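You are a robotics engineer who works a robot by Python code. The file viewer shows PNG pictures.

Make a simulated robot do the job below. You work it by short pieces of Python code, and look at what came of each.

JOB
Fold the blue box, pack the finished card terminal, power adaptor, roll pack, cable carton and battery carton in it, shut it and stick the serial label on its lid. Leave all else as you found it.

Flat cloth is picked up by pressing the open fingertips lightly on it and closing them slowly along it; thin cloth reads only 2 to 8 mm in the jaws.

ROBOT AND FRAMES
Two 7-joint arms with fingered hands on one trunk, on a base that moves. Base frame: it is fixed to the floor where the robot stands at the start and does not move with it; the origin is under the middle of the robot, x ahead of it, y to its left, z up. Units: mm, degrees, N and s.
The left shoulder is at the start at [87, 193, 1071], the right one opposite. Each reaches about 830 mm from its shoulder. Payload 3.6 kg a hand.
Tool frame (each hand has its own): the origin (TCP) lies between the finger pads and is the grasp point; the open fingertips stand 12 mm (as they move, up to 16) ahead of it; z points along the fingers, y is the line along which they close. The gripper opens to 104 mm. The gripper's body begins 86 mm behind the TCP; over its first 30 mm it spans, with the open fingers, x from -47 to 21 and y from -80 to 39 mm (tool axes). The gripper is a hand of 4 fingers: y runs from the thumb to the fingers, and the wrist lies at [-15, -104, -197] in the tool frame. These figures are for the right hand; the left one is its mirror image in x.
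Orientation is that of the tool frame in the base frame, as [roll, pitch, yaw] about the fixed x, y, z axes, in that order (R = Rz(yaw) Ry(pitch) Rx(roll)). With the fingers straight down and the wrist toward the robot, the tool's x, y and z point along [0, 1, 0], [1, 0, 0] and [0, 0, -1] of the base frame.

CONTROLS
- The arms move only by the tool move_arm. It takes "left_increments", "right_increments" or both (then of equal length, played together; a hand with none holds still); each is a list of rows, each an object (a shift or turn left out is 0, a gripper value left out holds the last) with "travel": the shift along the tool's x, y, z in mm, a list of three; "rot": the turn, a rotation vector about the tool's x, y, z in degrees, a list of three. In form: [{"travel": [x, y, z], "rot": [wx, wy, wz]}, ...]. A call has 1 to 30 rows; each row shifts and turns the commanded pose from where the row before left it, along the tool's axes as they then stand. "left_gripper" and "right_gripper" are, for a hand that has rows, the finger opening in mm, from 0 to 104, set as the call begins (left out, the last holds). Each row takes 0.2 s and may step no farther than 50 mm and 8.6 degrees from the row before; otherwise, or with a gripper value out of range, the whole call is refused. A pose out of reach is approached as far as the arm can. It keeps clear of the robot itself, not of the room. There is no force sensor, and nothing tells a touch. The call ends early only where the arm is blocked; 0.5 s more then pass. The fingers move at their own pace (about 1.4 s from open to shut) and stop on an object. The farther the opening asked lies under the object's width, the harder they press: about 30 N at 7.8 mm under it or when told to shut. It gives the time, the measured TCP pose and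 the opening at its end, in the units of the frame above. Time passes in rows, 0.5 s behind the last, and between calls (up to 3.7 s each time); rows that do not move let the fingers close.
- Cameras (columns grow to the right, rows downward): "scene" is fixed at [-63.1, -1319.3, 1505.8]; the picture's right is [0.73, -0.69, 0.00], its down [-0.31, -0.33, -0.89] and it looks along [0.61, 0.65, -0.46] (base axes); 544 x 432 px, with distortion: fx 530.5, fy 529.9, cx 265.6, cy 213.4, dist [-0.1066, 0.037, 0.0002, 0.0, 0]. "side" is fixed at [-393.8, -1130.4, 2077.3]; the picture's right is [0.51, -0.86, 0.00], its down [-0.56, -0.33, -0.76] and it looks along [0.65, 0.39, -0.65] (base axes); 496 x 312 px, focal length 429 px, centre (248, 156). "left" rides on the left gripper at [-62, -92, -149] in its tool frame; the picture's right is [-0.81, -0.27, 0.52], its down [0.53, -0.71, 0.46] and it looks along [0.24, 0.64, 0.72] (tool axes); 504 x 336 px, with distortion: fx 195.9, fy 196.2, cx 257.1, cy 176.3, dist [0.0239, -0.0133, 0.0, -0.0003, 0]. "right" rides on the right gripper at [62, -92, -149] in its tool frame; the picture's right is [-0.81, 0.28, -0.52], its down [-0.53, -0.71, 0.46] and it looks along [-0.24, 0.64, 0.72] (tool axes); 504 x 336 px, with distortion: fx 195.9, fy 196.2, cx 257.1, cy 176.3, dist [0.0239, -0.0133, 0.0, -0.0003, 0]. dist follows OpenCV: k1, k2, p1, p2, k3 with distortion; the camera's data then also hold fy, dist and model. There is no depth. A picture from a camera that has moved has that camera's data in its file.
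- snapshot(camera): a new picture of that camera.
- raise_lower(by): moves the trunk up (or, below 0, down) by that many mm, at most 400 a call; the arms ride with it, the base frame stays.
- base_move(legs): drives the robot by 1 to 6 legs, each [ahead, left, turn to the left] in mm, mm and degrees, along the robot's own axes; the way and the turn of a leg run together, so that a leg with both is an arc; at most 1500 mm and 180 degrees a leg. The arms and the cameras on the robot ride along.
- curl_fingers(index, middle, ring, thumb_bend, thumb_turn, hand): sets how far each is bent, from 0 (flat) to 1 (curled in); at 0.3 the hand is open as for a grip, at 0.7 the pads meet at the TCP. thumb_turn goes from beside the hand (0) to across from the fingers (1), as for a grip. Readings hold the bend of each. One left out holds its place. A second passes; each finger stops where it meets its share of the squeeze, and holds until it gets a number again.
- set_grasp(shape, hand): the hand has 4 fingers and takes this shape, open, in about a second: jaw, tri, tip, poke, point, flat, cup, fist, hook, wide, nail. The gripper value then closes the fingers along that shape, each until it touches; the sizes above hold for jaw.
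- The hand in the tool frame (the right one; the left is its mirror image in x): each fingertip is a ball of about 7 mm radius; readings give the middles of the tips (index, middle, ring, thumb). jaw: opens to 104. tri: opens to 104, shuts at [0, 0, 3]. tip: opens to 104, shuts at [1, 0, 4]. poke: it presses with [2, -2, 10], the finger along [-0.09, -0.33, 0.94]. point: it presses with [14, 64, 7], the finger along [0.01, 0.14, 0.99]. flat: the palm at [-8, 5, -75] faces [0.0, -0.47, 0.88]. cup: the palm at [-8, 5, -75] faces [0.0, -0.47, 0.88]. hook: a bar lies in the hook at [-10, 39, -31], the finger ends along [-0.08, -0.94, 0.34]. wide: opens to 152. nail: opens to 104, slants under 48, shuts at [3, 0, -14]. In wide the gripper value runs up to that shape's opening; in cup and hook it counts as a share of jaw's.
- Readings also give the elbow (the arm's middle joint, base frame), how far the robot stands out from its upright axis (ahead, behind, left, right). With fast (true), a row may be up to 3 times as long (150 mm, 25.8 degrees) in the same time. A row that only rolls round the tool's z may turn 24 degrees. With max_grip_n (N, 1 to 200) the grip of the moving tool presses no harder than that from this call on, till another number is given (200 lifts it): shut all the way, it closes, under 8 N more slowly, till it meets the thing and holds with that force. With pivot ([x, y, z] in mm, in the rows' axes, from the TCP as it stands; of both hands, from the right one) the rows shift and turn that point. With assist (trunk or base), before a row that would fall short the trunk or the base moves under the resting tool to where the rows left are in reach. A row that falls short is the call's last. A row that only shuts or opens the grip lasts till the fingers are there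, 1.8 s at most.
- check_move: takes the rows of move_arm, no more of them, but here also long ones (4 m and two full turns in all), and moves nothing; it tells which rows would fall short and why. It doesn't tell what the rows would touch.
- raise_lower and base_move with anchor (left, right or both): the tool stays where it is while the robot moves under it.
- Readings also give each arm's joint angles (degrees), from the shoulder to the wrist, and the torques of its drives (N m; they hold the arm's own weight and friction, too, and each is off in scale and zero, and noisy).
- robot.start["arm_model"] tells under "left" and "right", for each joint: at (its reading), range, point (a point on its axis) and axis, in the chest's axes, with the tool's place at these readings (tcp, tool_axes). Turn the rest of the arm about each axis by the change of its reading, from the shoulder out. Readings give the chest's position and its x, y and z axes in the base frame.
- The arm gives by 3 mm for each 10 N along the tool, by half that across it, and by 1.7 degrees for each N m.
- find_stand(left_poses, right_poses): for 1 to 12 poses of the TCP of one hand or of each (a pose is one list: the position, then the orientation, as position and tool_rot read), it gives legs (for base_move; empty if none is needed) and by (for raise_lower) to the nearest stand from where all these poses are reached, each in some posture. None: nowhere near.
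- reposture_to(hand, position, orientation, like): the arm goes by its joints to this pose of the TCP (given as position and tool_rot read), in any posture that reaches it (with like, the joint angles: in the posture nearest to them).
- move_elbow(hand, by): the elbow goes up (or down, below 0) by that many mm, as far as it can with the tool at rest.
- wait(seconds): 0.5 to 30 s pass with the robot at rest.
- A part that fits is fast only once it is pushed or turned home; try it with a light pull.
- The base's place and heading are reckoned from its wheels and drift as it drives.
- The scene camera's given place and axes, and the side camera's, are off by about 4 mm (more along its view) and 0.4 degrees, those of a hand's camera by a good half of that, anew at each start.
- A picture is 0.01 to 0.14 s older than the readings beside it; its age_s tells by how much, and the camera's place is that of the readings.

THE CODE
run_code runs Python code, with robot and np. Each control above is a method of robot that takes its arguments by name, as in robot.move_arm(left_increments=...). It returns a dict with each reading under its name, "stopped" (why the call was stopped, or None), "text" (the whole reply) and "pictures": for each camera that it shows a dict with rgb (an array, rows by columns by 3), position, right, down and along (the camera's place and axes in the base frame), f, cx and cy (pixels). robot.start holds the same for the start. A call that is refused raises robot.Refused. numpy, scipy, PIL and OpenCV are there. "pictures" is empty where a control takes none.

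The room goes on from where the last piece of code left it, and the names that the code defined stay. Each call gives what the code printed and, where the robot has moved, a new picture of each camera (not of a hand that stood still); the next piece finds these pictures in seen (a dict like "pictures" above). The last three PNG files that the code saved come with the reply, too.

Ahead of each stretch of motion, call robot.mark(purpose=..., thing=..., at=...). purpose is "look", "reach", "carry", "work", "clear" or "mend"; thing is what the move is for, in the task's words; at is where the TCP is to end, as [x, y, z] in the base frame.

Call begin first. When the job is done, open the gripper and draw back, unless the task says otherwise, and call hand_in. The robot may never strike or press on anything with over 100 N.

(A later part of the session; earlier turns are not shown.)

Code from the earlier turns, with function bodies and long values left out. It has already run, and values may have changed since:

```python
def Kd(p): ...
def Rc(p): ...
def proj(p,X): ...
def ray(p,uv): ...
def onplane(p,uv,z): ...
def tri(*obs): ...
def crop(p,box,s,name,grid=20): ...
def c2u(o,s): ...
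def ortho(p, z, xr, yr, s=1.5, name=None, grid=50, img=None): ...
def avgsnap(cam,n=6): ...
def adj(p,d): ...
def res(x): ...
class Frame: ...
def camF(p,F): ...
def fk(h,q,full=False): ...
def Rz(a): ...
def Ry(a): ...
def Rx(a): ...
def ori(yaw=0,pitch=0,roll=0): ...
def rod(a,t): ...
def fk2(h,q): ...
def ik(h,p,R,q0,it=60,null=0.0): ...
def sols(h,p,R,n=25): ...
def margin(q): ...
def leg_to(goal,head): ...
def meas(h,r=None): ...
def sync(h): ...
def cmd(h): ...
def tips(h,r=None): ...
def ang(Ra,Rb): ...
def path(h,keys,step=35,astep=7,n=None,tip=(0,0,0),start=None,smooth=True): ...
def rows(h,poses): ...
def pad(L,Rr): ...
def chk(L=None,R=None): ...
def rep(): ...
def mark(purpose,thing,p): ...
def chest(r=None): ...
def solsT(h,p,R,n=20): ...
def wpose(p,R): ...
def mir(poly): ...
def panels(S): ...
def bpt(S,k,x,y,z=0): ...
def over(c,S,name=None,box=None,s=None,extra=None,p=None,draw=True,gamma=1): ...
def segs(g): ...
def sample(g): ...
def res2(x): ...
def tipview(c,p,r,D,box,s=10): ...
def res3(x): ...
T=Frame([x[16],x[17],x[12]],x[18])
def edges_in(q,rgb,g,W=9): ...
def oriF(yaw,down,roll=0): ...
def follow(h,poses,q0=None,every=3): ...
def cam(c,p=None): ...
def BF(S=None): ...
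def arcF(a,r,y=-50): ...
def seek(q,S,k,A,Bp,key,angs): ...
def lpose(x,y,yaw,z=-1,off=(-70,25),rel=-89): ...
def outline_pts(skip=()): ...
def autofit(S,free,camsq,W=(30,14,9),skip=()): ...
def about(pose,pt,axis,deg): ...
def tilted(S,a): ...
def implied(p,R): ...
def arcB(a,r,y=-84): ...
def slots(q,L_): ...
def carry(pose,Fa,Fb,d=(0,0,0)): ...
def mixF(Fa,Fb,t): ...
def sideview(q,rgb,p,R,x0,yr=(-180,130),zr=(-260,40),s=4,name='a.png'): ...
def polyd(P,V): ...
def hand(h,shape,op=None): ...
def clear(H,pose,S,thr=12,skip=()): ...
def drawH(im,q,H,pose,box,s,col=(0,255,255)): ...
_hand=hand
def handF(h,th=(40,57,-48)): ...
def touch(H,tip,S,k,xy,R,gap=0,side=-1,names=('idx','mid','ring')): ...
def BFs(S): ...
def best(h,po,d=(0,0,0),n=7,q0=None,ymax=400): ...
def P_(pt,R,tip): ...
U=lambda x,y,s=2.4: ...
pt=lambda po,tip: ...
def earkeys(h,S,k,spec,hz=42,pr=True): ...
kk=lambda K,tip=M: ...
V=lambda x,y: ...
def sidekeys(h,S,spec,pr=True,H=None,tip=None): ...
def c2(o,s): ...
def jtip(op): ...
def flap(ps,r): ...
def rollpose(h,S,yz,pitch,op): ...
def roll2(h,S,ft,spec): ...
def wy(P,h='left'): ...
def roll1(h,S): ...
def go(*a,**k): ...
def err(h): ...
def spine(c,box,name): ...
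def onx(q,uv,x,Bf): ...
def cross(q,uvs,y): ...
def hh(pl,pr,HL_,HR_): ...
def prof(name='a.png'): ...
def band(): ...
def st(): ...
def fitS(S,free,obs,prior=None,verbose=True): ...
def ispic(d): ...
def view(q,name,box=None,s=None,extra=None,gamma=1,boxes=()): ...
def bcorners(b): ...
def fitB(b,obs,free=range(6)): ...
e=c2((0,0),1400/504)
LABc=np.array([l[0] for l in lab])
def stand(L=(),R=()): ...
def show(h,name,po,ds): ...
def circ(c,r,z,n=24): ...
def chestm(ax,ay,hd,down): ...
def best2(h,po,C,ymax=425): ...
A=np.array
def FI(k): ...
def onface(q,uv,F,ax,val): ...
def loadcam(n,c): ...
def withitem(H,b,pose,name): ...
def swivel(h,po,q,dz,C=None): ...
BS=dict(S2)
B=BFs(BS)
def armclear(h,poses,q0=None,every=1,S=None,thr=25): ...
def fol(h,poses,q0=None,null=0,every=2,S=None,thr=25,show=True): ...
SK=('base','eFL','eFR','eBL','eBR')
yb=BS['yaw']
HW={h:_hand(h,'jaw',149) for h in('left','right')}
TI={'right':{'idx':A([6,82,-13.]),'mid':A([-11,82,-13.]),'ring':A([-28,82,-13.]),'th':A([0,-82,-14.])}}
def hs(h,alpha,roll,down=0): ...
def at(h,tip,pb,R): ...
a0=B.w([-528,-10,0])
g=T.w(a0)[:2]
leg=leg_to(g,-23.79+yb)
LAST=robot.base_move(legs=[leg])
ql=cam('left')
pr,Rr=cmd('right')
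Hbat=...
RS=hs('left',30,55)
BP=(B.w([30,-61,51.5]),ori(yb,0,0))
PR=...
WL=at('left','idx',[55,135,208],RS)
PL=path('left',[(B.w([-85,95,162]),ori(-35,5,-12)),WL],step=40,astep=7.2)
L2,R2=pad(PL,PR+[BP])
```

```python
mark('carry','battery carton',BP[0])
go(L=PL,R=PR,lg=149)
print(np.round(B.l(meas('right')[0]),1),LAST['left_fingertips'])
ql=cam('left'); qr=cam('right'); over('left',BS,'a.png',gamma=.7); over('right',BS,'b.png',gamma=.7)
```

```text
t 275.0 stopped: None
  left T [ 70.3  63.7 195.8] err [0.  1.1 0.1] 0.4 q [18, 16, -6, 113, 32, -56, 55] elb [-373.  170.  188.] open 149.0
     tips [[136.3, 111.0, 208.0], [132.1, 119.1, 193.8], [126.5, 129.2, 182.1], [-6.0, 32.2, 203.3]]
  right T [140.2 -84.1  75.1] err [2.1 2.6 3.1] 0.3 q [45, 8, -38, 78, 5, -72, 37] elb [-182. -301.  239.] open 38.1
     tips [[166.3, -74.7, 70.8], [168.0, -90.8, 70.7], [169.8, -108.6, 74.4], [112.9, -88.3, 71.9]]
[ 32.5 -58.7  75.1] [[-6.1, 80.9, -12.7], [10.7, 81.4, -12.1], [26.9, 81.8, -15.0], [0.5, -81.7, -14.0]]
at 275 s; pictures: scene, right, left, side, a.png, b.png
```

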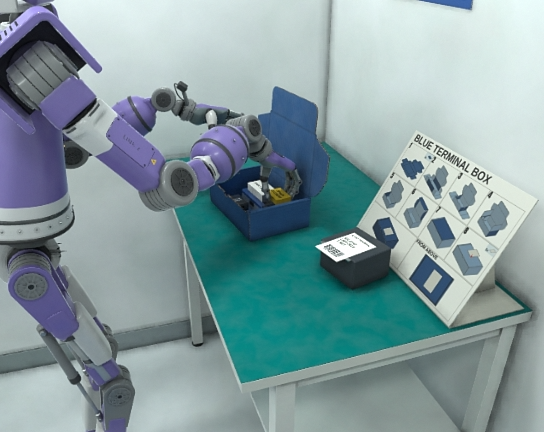

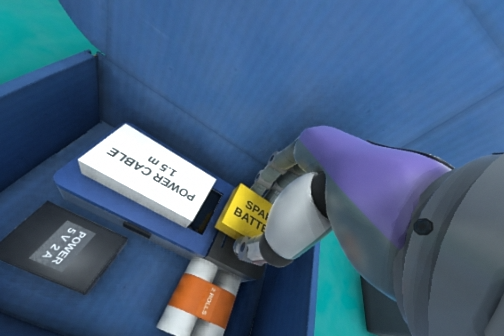

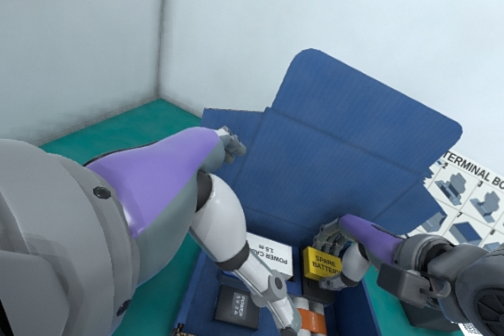

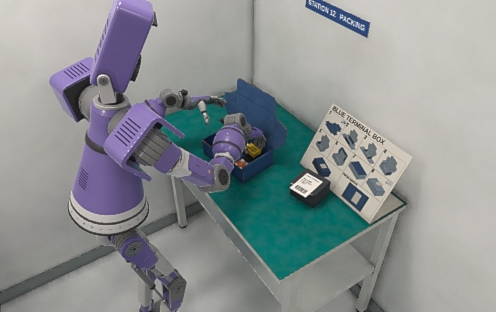

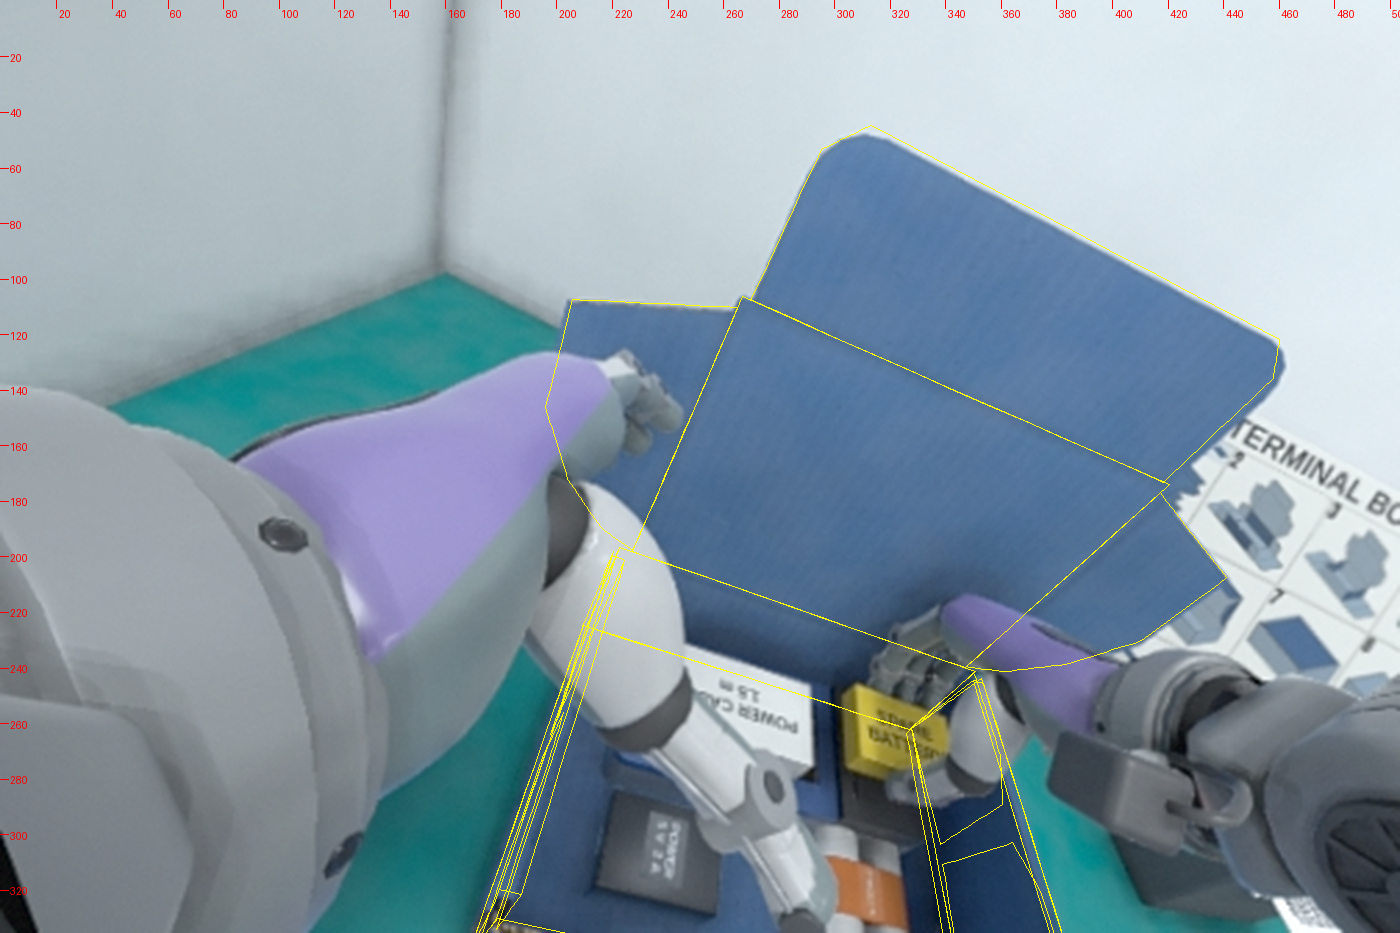

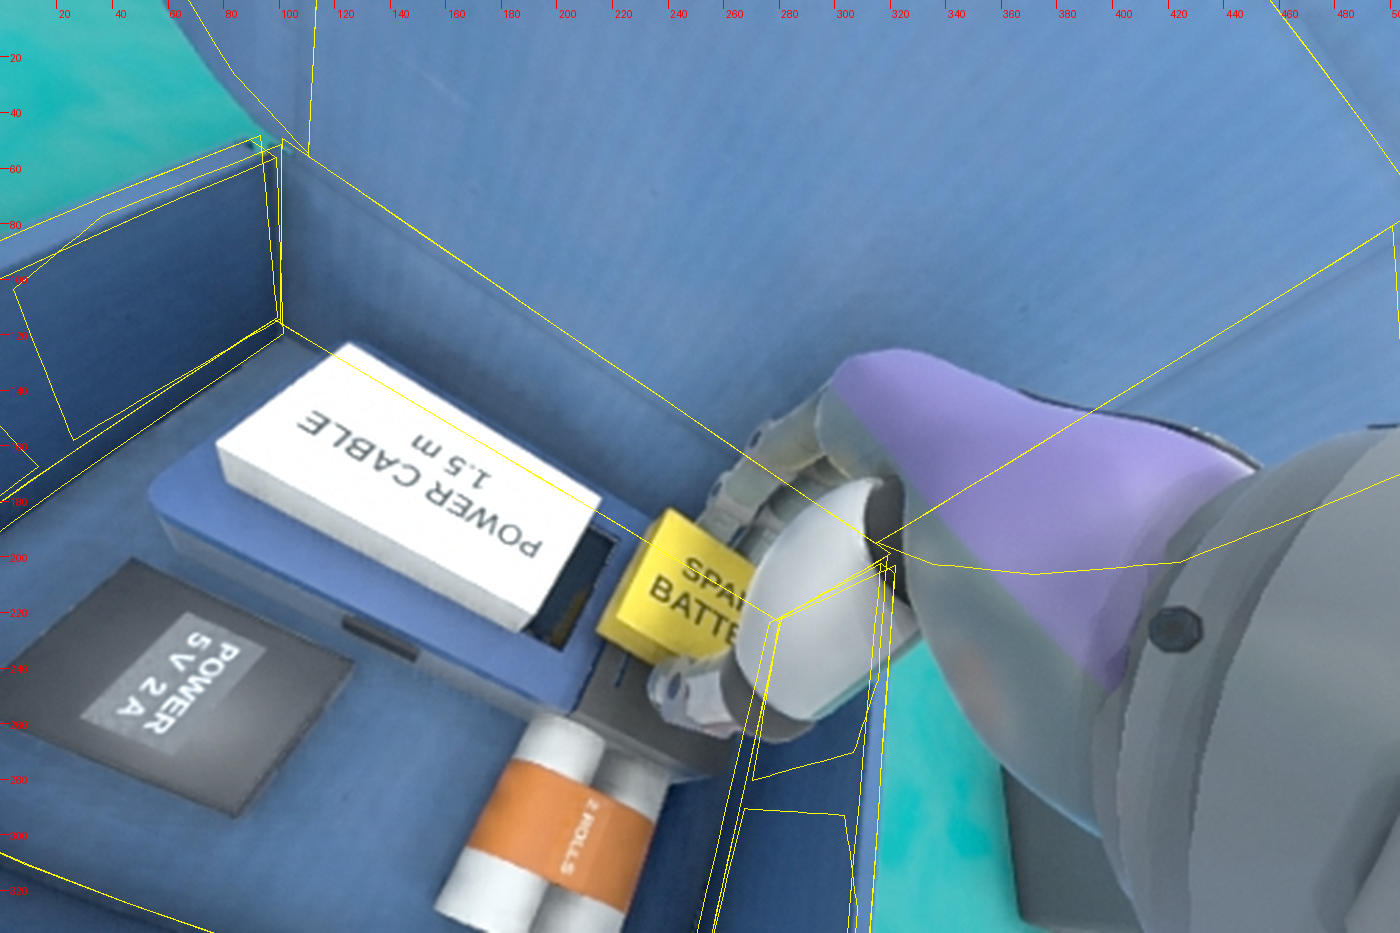

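```python
QL0=ql
go(R=[(B.w([28.5,-64,z_]),BP[1]) for z_ in(61,53,49.5)],quiet=True); print(np.round(B.l(meas('right')[0]),1))
over('left',BS,'a.png',box=(270,220,380,320),gamma=.7,draw=False)
z_=meas('right')[0][2]; pr,Rr=cmd('right')
mark('clear','battery carton',pr); go(R=[(pr+[0,0,min(0,52-z_)],Rr)],rg=54); print(np.round(B.l(tips('right')),1))
over('left',BS,'b.png',box=(270,220,380,320),gamma=.7,draw=False)
```

```text
[ 28.8 -62.1  53.8]
t 276.8 stopped: None
  left T [ 69.9  63.3 195.6] err [-0.4  0.7 -0.1] 0.4 q [18, 16, -6, 113, 32, -56, 55] elb [-373.  170.  188.] open 149.0
     tips [[136.0, 110.5, 207.7], [131.8, 118.6, 193.6], [126.2, 128.8, 181.9], [-6.4, 31.9, 203.2]]
  right T [137.7 -87.8  51.2] err [0.7 2.  3.4] 0.4 q [43, 8, -38, 75, 4, -68, 37] elb [-187. -305.  233.] open 42.5
     tips [[164.5, -78.0, 47.9], [166.5, -95.4, 48.4], [168.4, -112.0, 50.2], [108.0, -91.8, 48.0]]
[[ 57.3 -55.8  47.9]
 [ 57.  -73.4  48.4]
 [ 56.7 -90.1  50.2]
 [ -0.5 -62.1  48. ]]
at 277 s; pictures: scene, right, side, a.png, b.png
```

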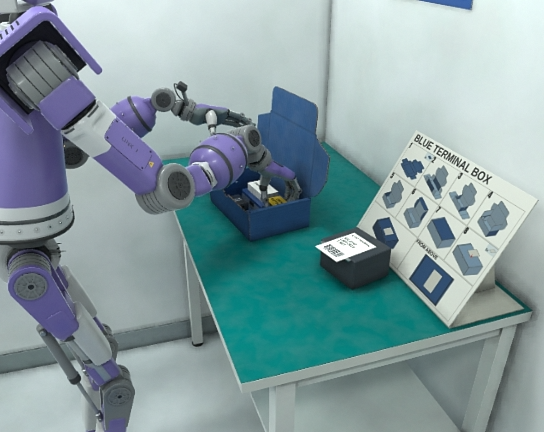

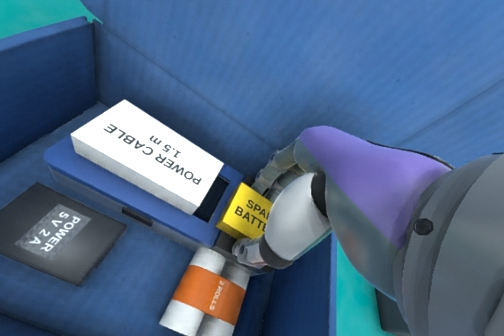

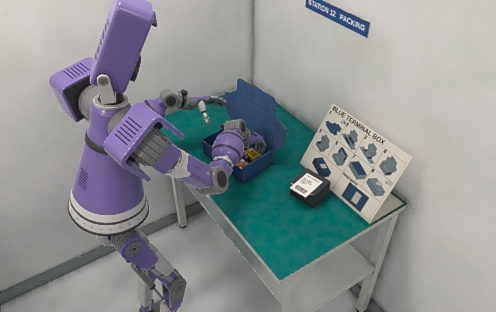

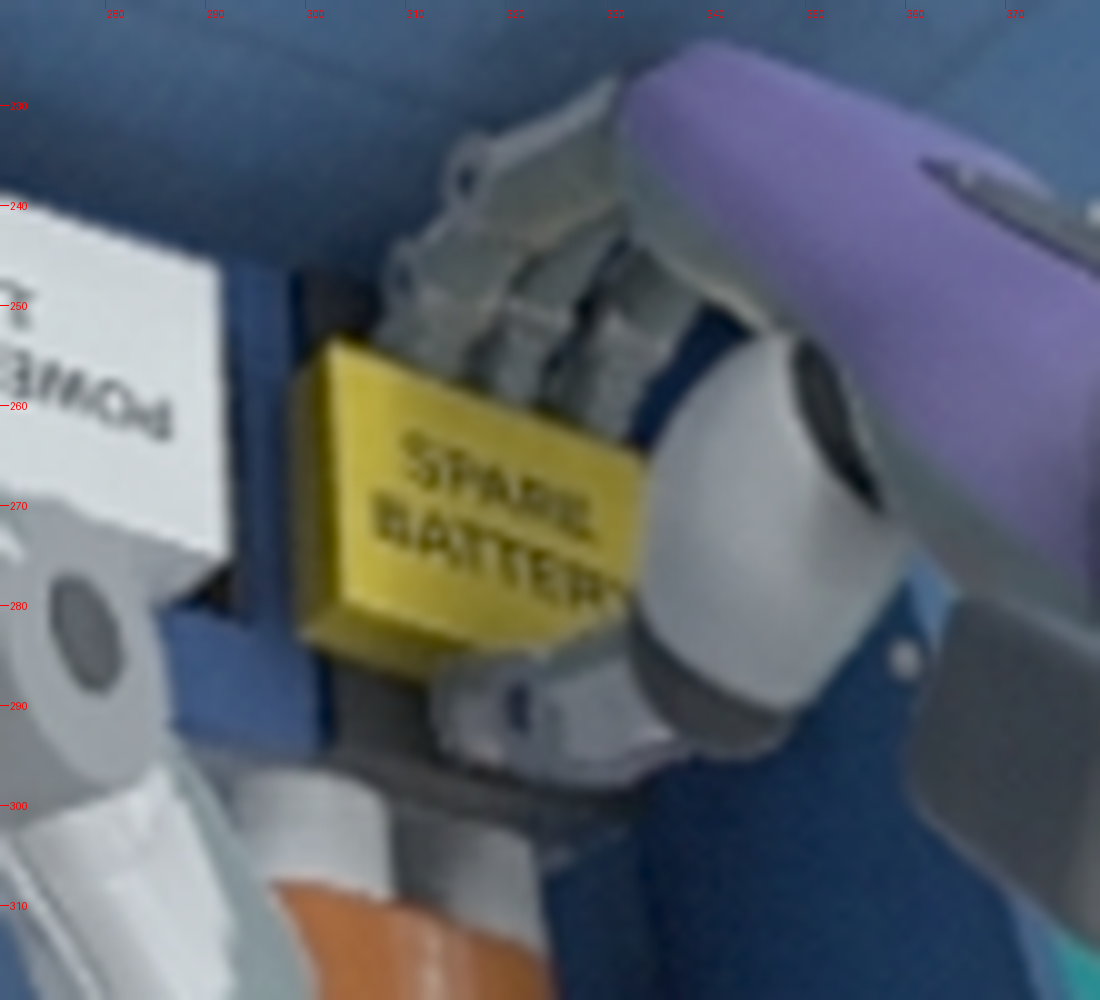

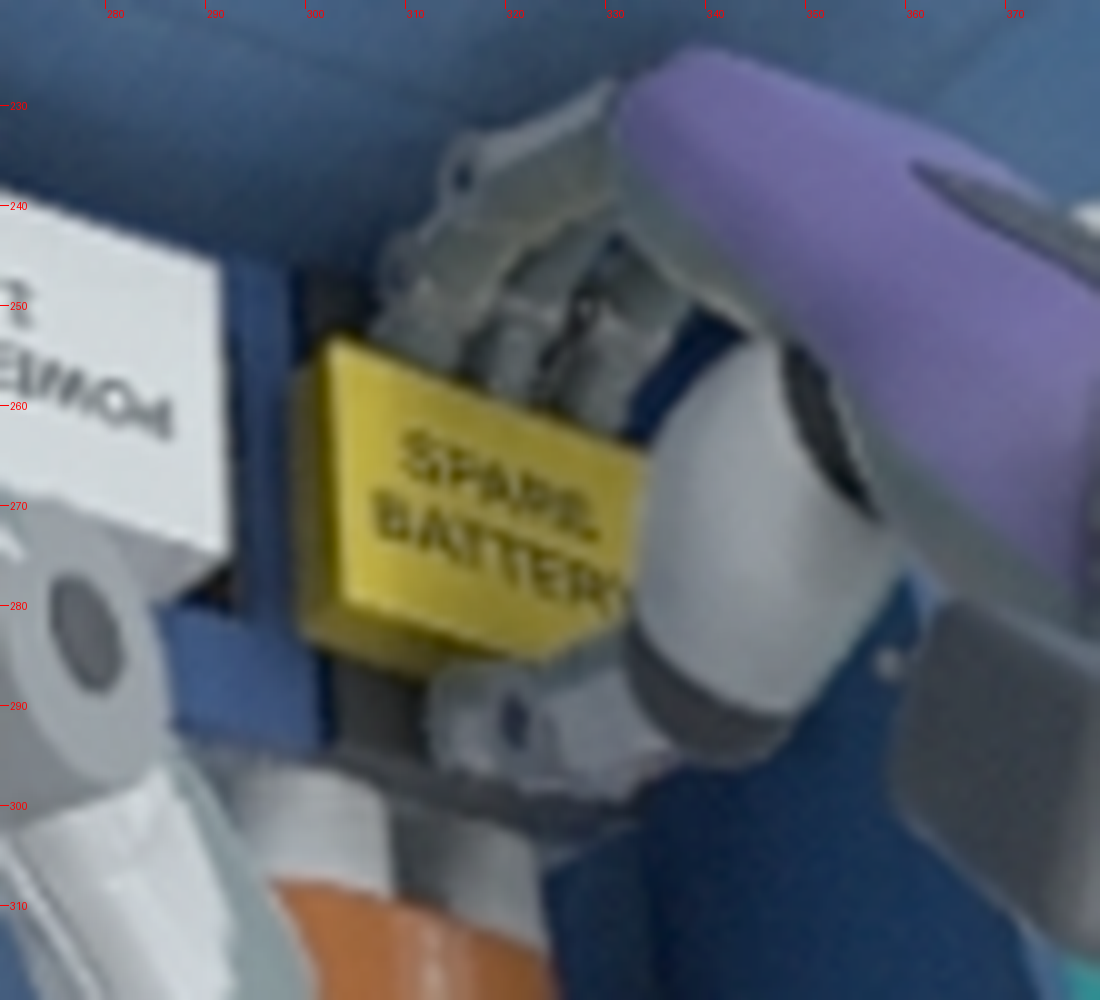

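```python
BS.update(x=99.6,y=-30.8); B=BFs(BS)
HJ={h:_hand(h,'jaw',104) for h in('left','right')}; TJ=A([6,59.5,3.])
SUP=touch(HW['left'],TI['left']['idx'],BS,'lid',(167+98,85),RS,gap=1,side=1); print(np.round(B.l(pt(SUP,TI['left']['idx']))))
def tuckpose(th,S=None,gap=0,v=56,y=-40,yw=20,pit=15):
    Q=dict(S or BS); Q['tuck']=th; return touch(HJ['right'],TJ,Q,'tuck',(335.5+v,y),ori(yb+yw,pit),gap=gap)
pr,Rr=cmd('right'); T0=tuckpose(0,gap=10); t0=B.l(pt(T0,TJ)); print(np.round(t0))
first=[(pr+B.R@A([-5,0,22]),Rr),(pr+B.R@A([-26,0,52]),ori(yb+1,2))]
PR=first+path('right',[(B.w([52,-55,190]),ori(yb+8,10)),(B.w([72,-48,310]),ori(yb+15,15)),(B.w([105,-42,344]),T0[1]),(B.w([t0[0],t0[1],330]),T0[1]),(pt(T0,TJ),T0[1])],tip=TJ,start=first[-1],step=36)
PL=[cmd('left')]*6+path('left',[(SUP[0]+B.R@A([-16,8,0]),RS),SUP],n=len(PR)-6)
for i,(a_,b_) in enumerate(zip(PL,PR)): print(i,np.round(B.l(pt(b_,TJ))),clear(HW['left'],a_,BS,8,skip=SK),clear(HJ['right'],b_,BS,12,skip=SK),hh(a_,b_,HW['left'],HJ['right']))
PF=[tuckpose(t) for t in(0,12,25,40,55,70,84,95)]
for t,po in zip((0,12,25,40,55,70,84,95),PF):
    Q=dict(BS,tuck=t); print(t,np.round(B.l(pt(po,TJ))),clear(HJ['right'],po,Q,8,skip=SK),clear(HW['left'],SUP,Q,12,skip=SK+('lid',)),hh(SUP,po,HW['left'],HJ['right']))
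q=fol('right',PR+PF,null=.005,every=3); chk(L=PL,R=PR+PF)
```

```text
[ 92.  85. 179.]
[141. -40. 302.]
0 [ 84. -57.  67.] [] ['idx-B 0@153,-57', 'mid-B 0@153,-74', 'ring-B 0@153,-91', 'idx-lid 1@168,-57', 'mid-lid 1@168,-74', 'ring-lid 1@168,-92'] thumb-cam 47
1 [ 63. -56.  99.] [] [] thumb-cam 57
2 [ 56. -56. 132.] [] [] thumb-cam 79
3 [ 53. -55. 164.] [] [] thumb-cam 104
4 [ 52. -55. 197.] [] [] cam-cam 116
5 [ 54. -54. 231.] [] [] cam-cam 122
6 [ 60. -52. 265.] [] [] cam-cam 123
7 [ 67. -49. 296.] [] [] cam-cam 133
8 [ 80. -46. 325.] [] [] cam-cam 150
9 [106. -42. 344.] [] ['mid-tuck 11@432,-58', 'ring-tuck 11@432,-74'] cam-cam 166
10 [140. -40. 332.] [] [] cam-cam 158
11 [141. -40. 302.] ['idx-lid 1@265,85', 'mid-lid 4@251,94', 'ring-lid 6@237,103'] ['idx-tuck 9@420,-42'] cam-cam 132
0 [131. -40. 302.] ['idx-tuck -0@413,-41', 'mid-tuck 5@420,-59'] [] cam-cam 130
12 [114. -40. 306.] ['idx-tuck -0@414,-41', 'mid-tuck 6@413,-58'] [] cam-cam 130
25 [ 97. -40. 304.] ['idx-tuck -0@392,-40', 'mid-tuck 5@390,-56'] [] cam-cam 128
40 [ 83. -40. 300.] ['idx-tuck 0@392,-40', 'mid-tuck 5@388,-56'] [] cam-cam 126
55 [ 70. -40. 291.] ['idx-tuck 0@392,-40', 'mid-tuck 4@387,-56', 'ring-tuck 7@383,-72'] [] cam-cam 123
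70 [ 60. -40. 280.] ['idx-tuck 0@392,-40', 'mid-tuck 2@386,-56', 'ring-tuck 5@381,-72'] [] thumb-thumb 118
84 [ 54. -40. 268.] ['idx-tuck 0@392,-40', 'mid-tuck 1@386,-56', 'ring-tuck 2@380,-72'] [] thumb-thumb 111
95 [ 51. -40. 258.] ['idx-tuck 0@392,-40', 'mid-tuck 0@386,-56', 'ring-tuck 0@380,-72'] [] thumb-thumb 106
    0 [132. -91.  70.] [43, 9, -38, 80, 5, -72, 37] [-187. -307.  233.] [] 
    3 [103. -98. 159.] [41, 15, -37, 103, 7, -81, 34] [-196. -345.  230.] [] 
    6 [ 113. -100.  254.] [48, 17, -33, 110, 16, -86, 29] [-164. -353.  258.] [] 
    9 [162. -91. 331.] [62, 16, -30, 99, 28, -84, 18] [-118. -340.  312.] [] 
    12 [186. -85. 290.] [60, 15, -32, 92, 26, -76, 16] [-124. -336.  302.] [] 
    15 [138. -92. 287.] [54, 18, -32, 105, 25, -82, 21] [-143. -354.  282.] [] 
    18 [109. -96. 256.] [48, 20, -33, 111, 22, -80, 23] [-167. -369.  259.] [] 
    19 [106. -96. 245.] [46, 21, -33, 112, 22, -79, 23] [-173. -372.  255.] [] 
  max |elbow y| 372 end [46, 21, -33, 112, 22, -79, 23] [-173. -372.  255.]
check: every row is in reach
at 277 s; pictures: scene, right, side
```

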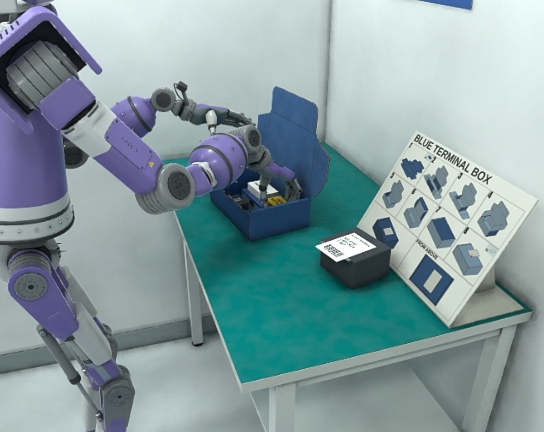

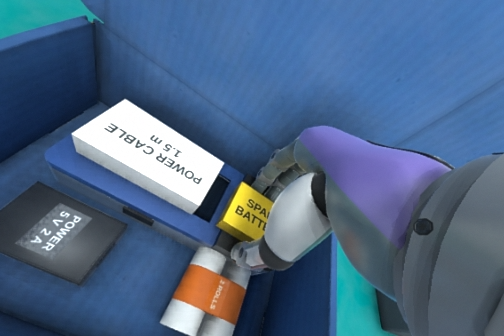

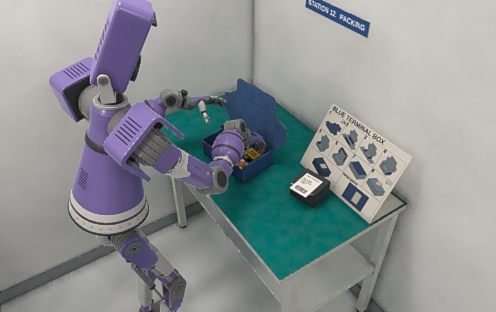

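```python
first=[(pr+B.R@A([-8,0,24]),Rr),(pr+B.R@A([-32,0,52]),ori(yb+1,2))]
PR=first+path('right',[(B.w([52,-55,190]),ori(yb+8,10)),(B.w([70,-48,310]),ori(yb+15,15)),(B.w([104,-42,349]),T0[1]),(B.w([t0[0]-2,t0[1],338]),T0[1]),(pt(T0,TJ),T0[1])],tip=TJ,start=first[-1],step=32)
PL=[cmd('left')]*5+path('left',[(SUP[0]+B.R@A([-16,8,0]),RS),SUP],n=len(PR)-5)
mark('reach','blue box, tuck flap',PR[-1][0]); go(L=PL,R=PR,rg=104,max_grip_n=200)
print(np.round(B.l(tips('left')),1),np.round(B.l(tips('right')),1))
over('left',BS,'a.png',gamma=.8); over('side',BS,'b.png',box=(170,40,310,200)); over('scene',BS,'c.png',box=(200,50,400,260))
```

```text
t 280.9 stopped: None
  left T [113.6  17.5 166.1] err [ 0.6  0.1 -0.2] 0.4 q [24, 13, -16, 101, 24, -48, 60] elb [-340.  159.  190.] open 149.0
     tips [[179.7, 64.7, 178.2], [175.5, 72.7, 164.1], [169.9, 82.9, 152.4], [37.3, -14.0, 173.7]]
  right T [197.7 -82.8 292. ] err [1.9 1.3 2.9] 0.2 q [62, 15, -32, 89, 27, -74, 15] elb [-121. -330.  310.] open 104.0
     tips [[244.7, -50.4, 304.2], [254.4, -65.7, 303.2], [261.2, -81.8, 306.4], [147.7, -109.3, 274.7]]
[[ 92.   84.  178.2]
 [ 88.9  92.6 164.1]
 [ 84.7 103.4 152.4]
 [-59.5  24.9 173.7]] [[141.2 -38.6 304.2]
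 [148.9 -55.1 303.2]
 [153.4 -72.  306.4]
 [ 37.3 -84.2 274.7]]
at 281 s; pictures: scene, right, left, side, a.png, b.png, c.png
```

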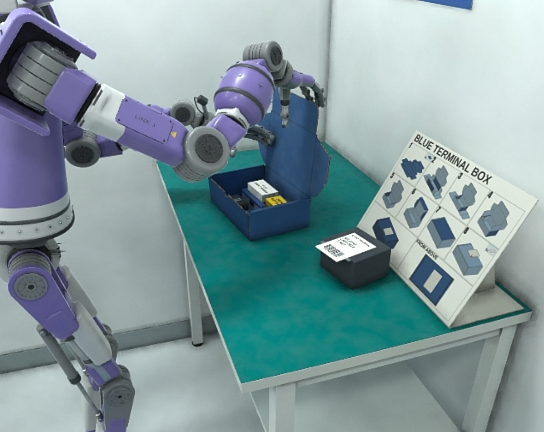

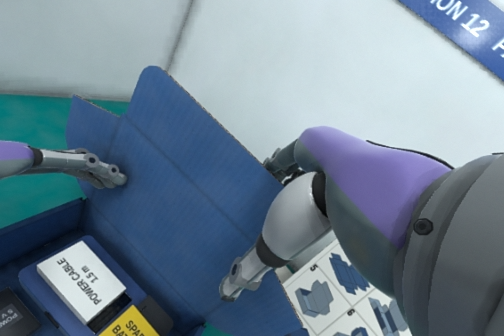

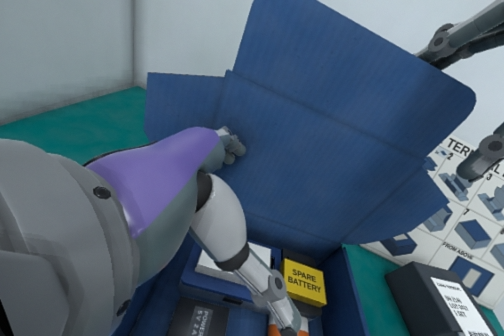

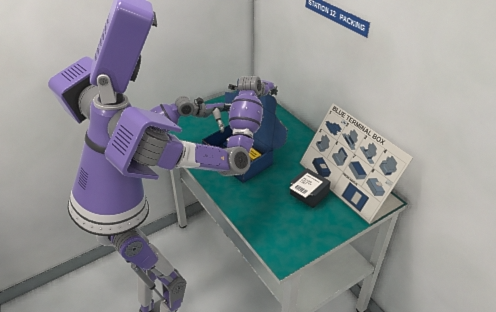

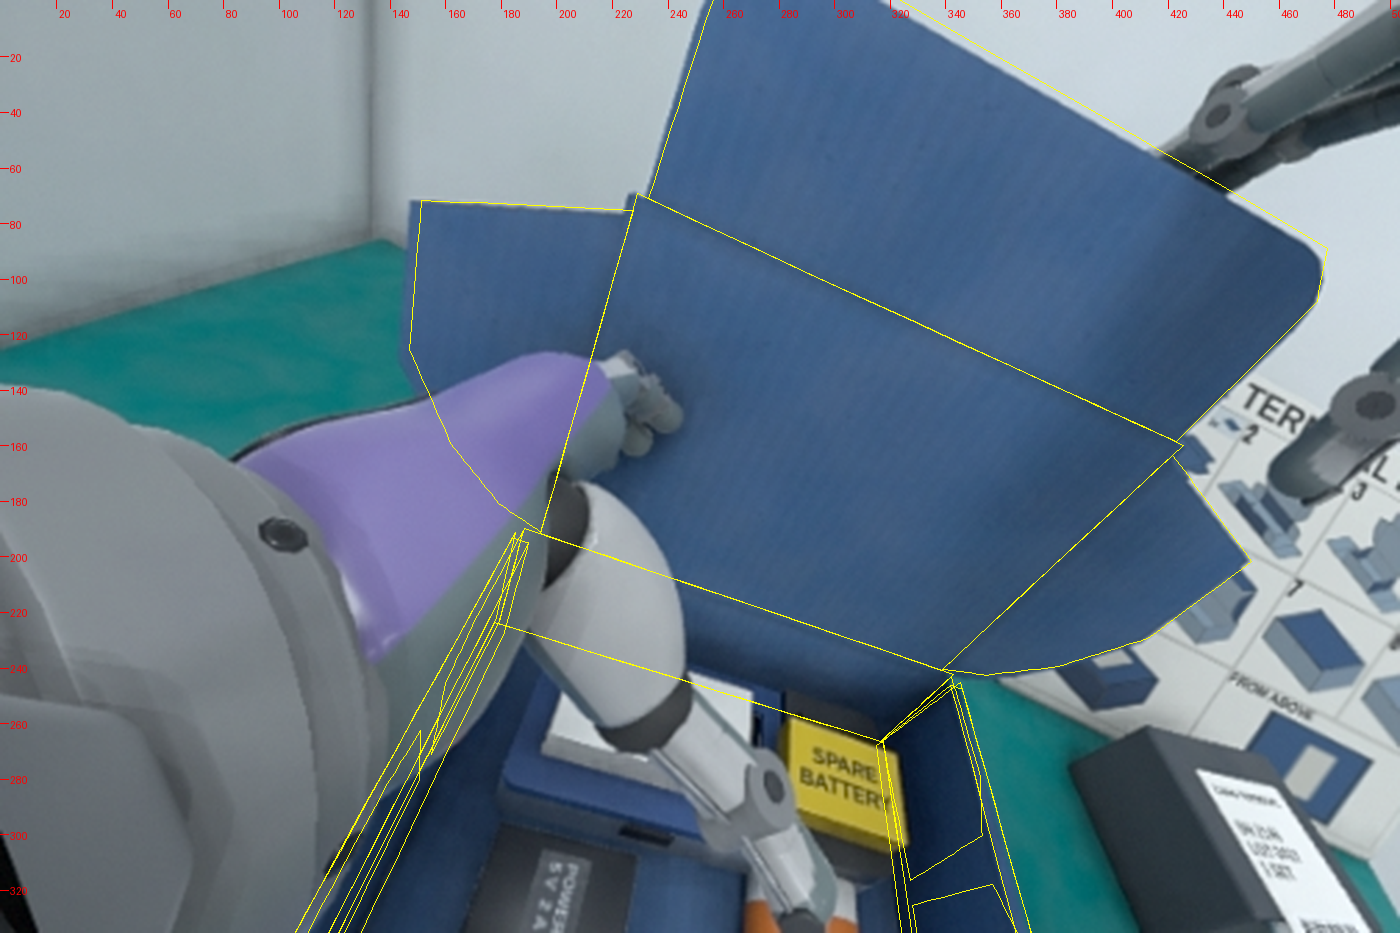

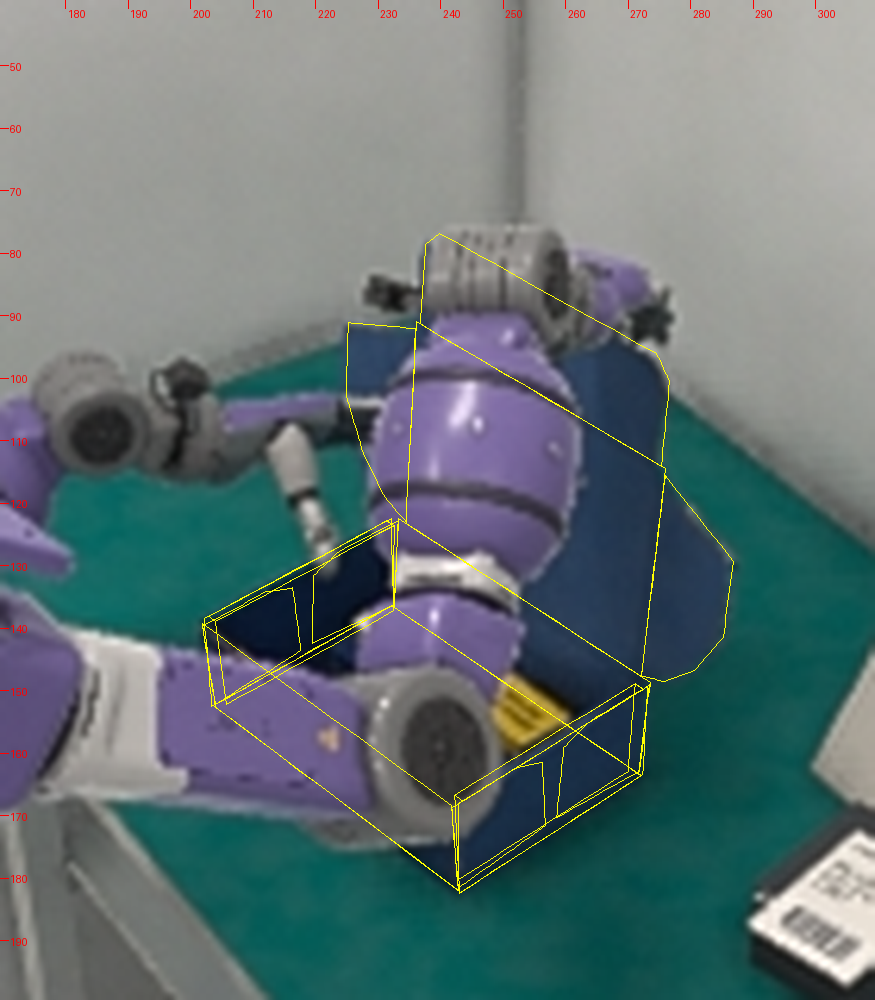

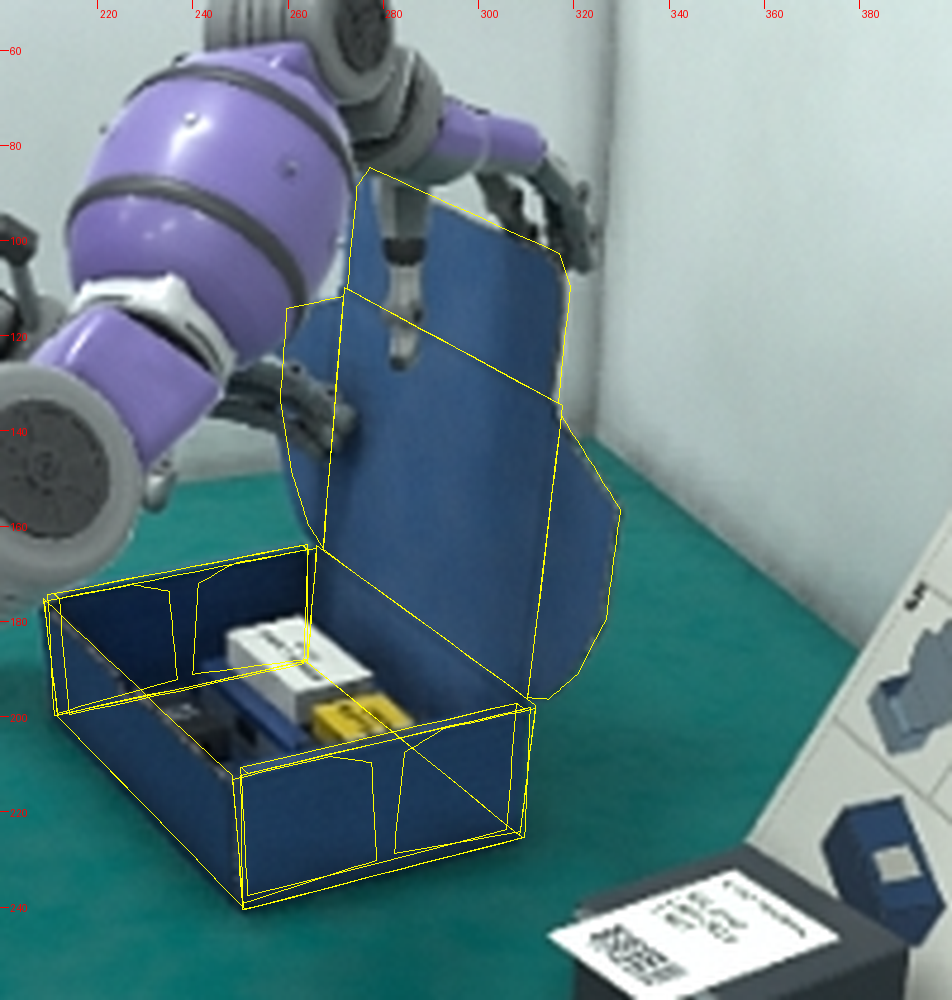

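```python
SUP2=touch(HW['left'],TI['left']['idx'],BS,'lid',(167+104,40),RS,gap=0,side=1)
ths=(0,12,25,40,55,70,84,95); er_=A([0,0,-2.5])
PF=[tuckpose(t,y=8) for t in ths]; PF=[(p+er_,R) for p,R in PF]
PRm=[(tuckpose(0,gap=9,y=-20)[0],T0[1]),(tuckpose(0,gap=5,y=4)[0],T0[1])]
PLm=[((SUP[0]+SUP2[0])/2+B.R@A([-3,0,0]),RS),SUP2]
for t,po in zip(ths,PF):
    Q=dict(BS,tuck=t); print(t,clear(HW['left'],SUP2,Q,14,skip=SK+('lid',)),hh(SUP2,po,HW['left'],HJ['right']))
q=fol('left',PLm,null=.005); q=fol('right',PRm+PF,null=.005,every=3); chk(L=PLm,R=PRm+PF)
```

```text
0 [] cam-cam 65
12 [] cam-cam 64
25 [] cam-cam 61
40 [] cam-cam 58
55 [] cam-cam 54
70 [] cam-cam 48
84 [] thumb-thumb 39
95 [] thumb-thumb 31
    0 [114.  -5. 169.] [24, 10, -17, 102, 20, -50, 62] [-336.  140.  188.] [] 
    1 [120. -27. 172.] [25, 7, -18, 101, 16, -50, 63] [-327.  124.  188.] [] 
  max |elbow y| 140 end [25, 7, -18, 101, 16, -50, 63] [-327.  124.  188.]
    0 [192. -64. 289.] [62, 13, -34, 88, 25, -75, 17] [-118. -321.  308.] [] 
    3 [163. -40. 291.] [60, 11, -36, 94, 22, -78, 22] [-123. -311.  300.] [] 
    6 [119. -46. 276.] [54, 14, -37, 105, 19, -82, 26] [-142. -328.  277.] [] 
    9 [100. -48. 243.] [49, 15, -39, 108, 16, -80, 28] [-163. -340.  256.] [] 
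  max |elbow y| 340 end [49, 15, -39, 108, 16, -80, 28] [-163. -340.  256.]
check: every row is in reach
at 281 s; pictures: scene, side
```

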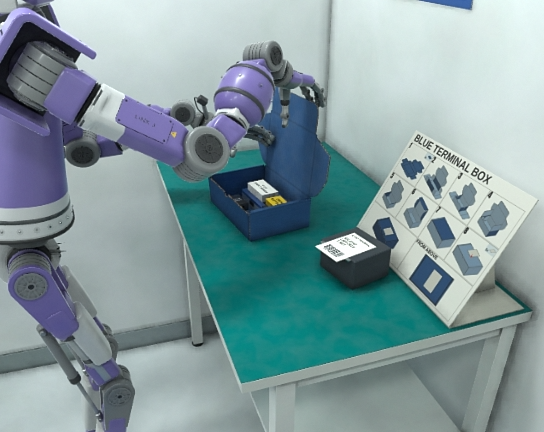

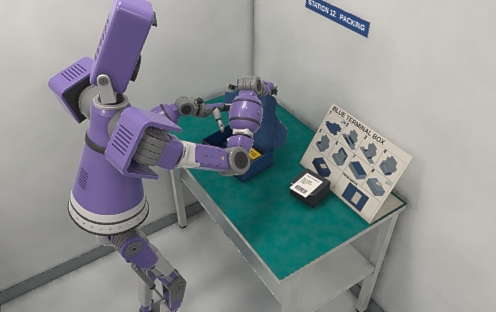

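```python
SUP2=touch(HW['left'],TI['left']['idx'],BS,'lid',(167+109,40),RS,gap=0,side=1)
PLm=[((SUP[0]+SUP2[0])/2+B.R@A([-3,0,0]),RS),SUP2]
mark('work','blue box, tuck flap',PF[-1][0]); go(L=PLm,R=PRm+PF[:5])
Q=dict(BS,tuck=55); over('left',Q,'a.png',gamma=.8); over('right',Q,'b.png',gamma=.8); over('scene',Q,'c.png',box=(200,50,400,260))
```

```text
t 282.8 stopped: None
  left T [119.9 -31.3 177.3] err [-0.9 -4.4  0.1] 0.3 q [27, 11, -22, 101, 15, -50, 70] elb [-324.  142.  191.] open 148.7
     tips [[183.0, 13.8, 187.8], [181.4, 24.4, 175.3], [175.8, 34.5, 163.6], [43.8, -63.3, 184.9]]
  right T [118.  -45.3 281.9] err [-1.2  0.6  5.4] 0.5 q [56, 15, -40, 105, 21, -82, 29] elb [-140. -334.  283.] open 104.8
     tips [[166.6, -13.0, 296.0], [174.7, -28.4, 293.4], [181.4, -44.6, 296.5], [67.9, -71.3, 264.2]]
at 283 s; pictures: scene, right, left, side, a.png, b.png, c.png
```

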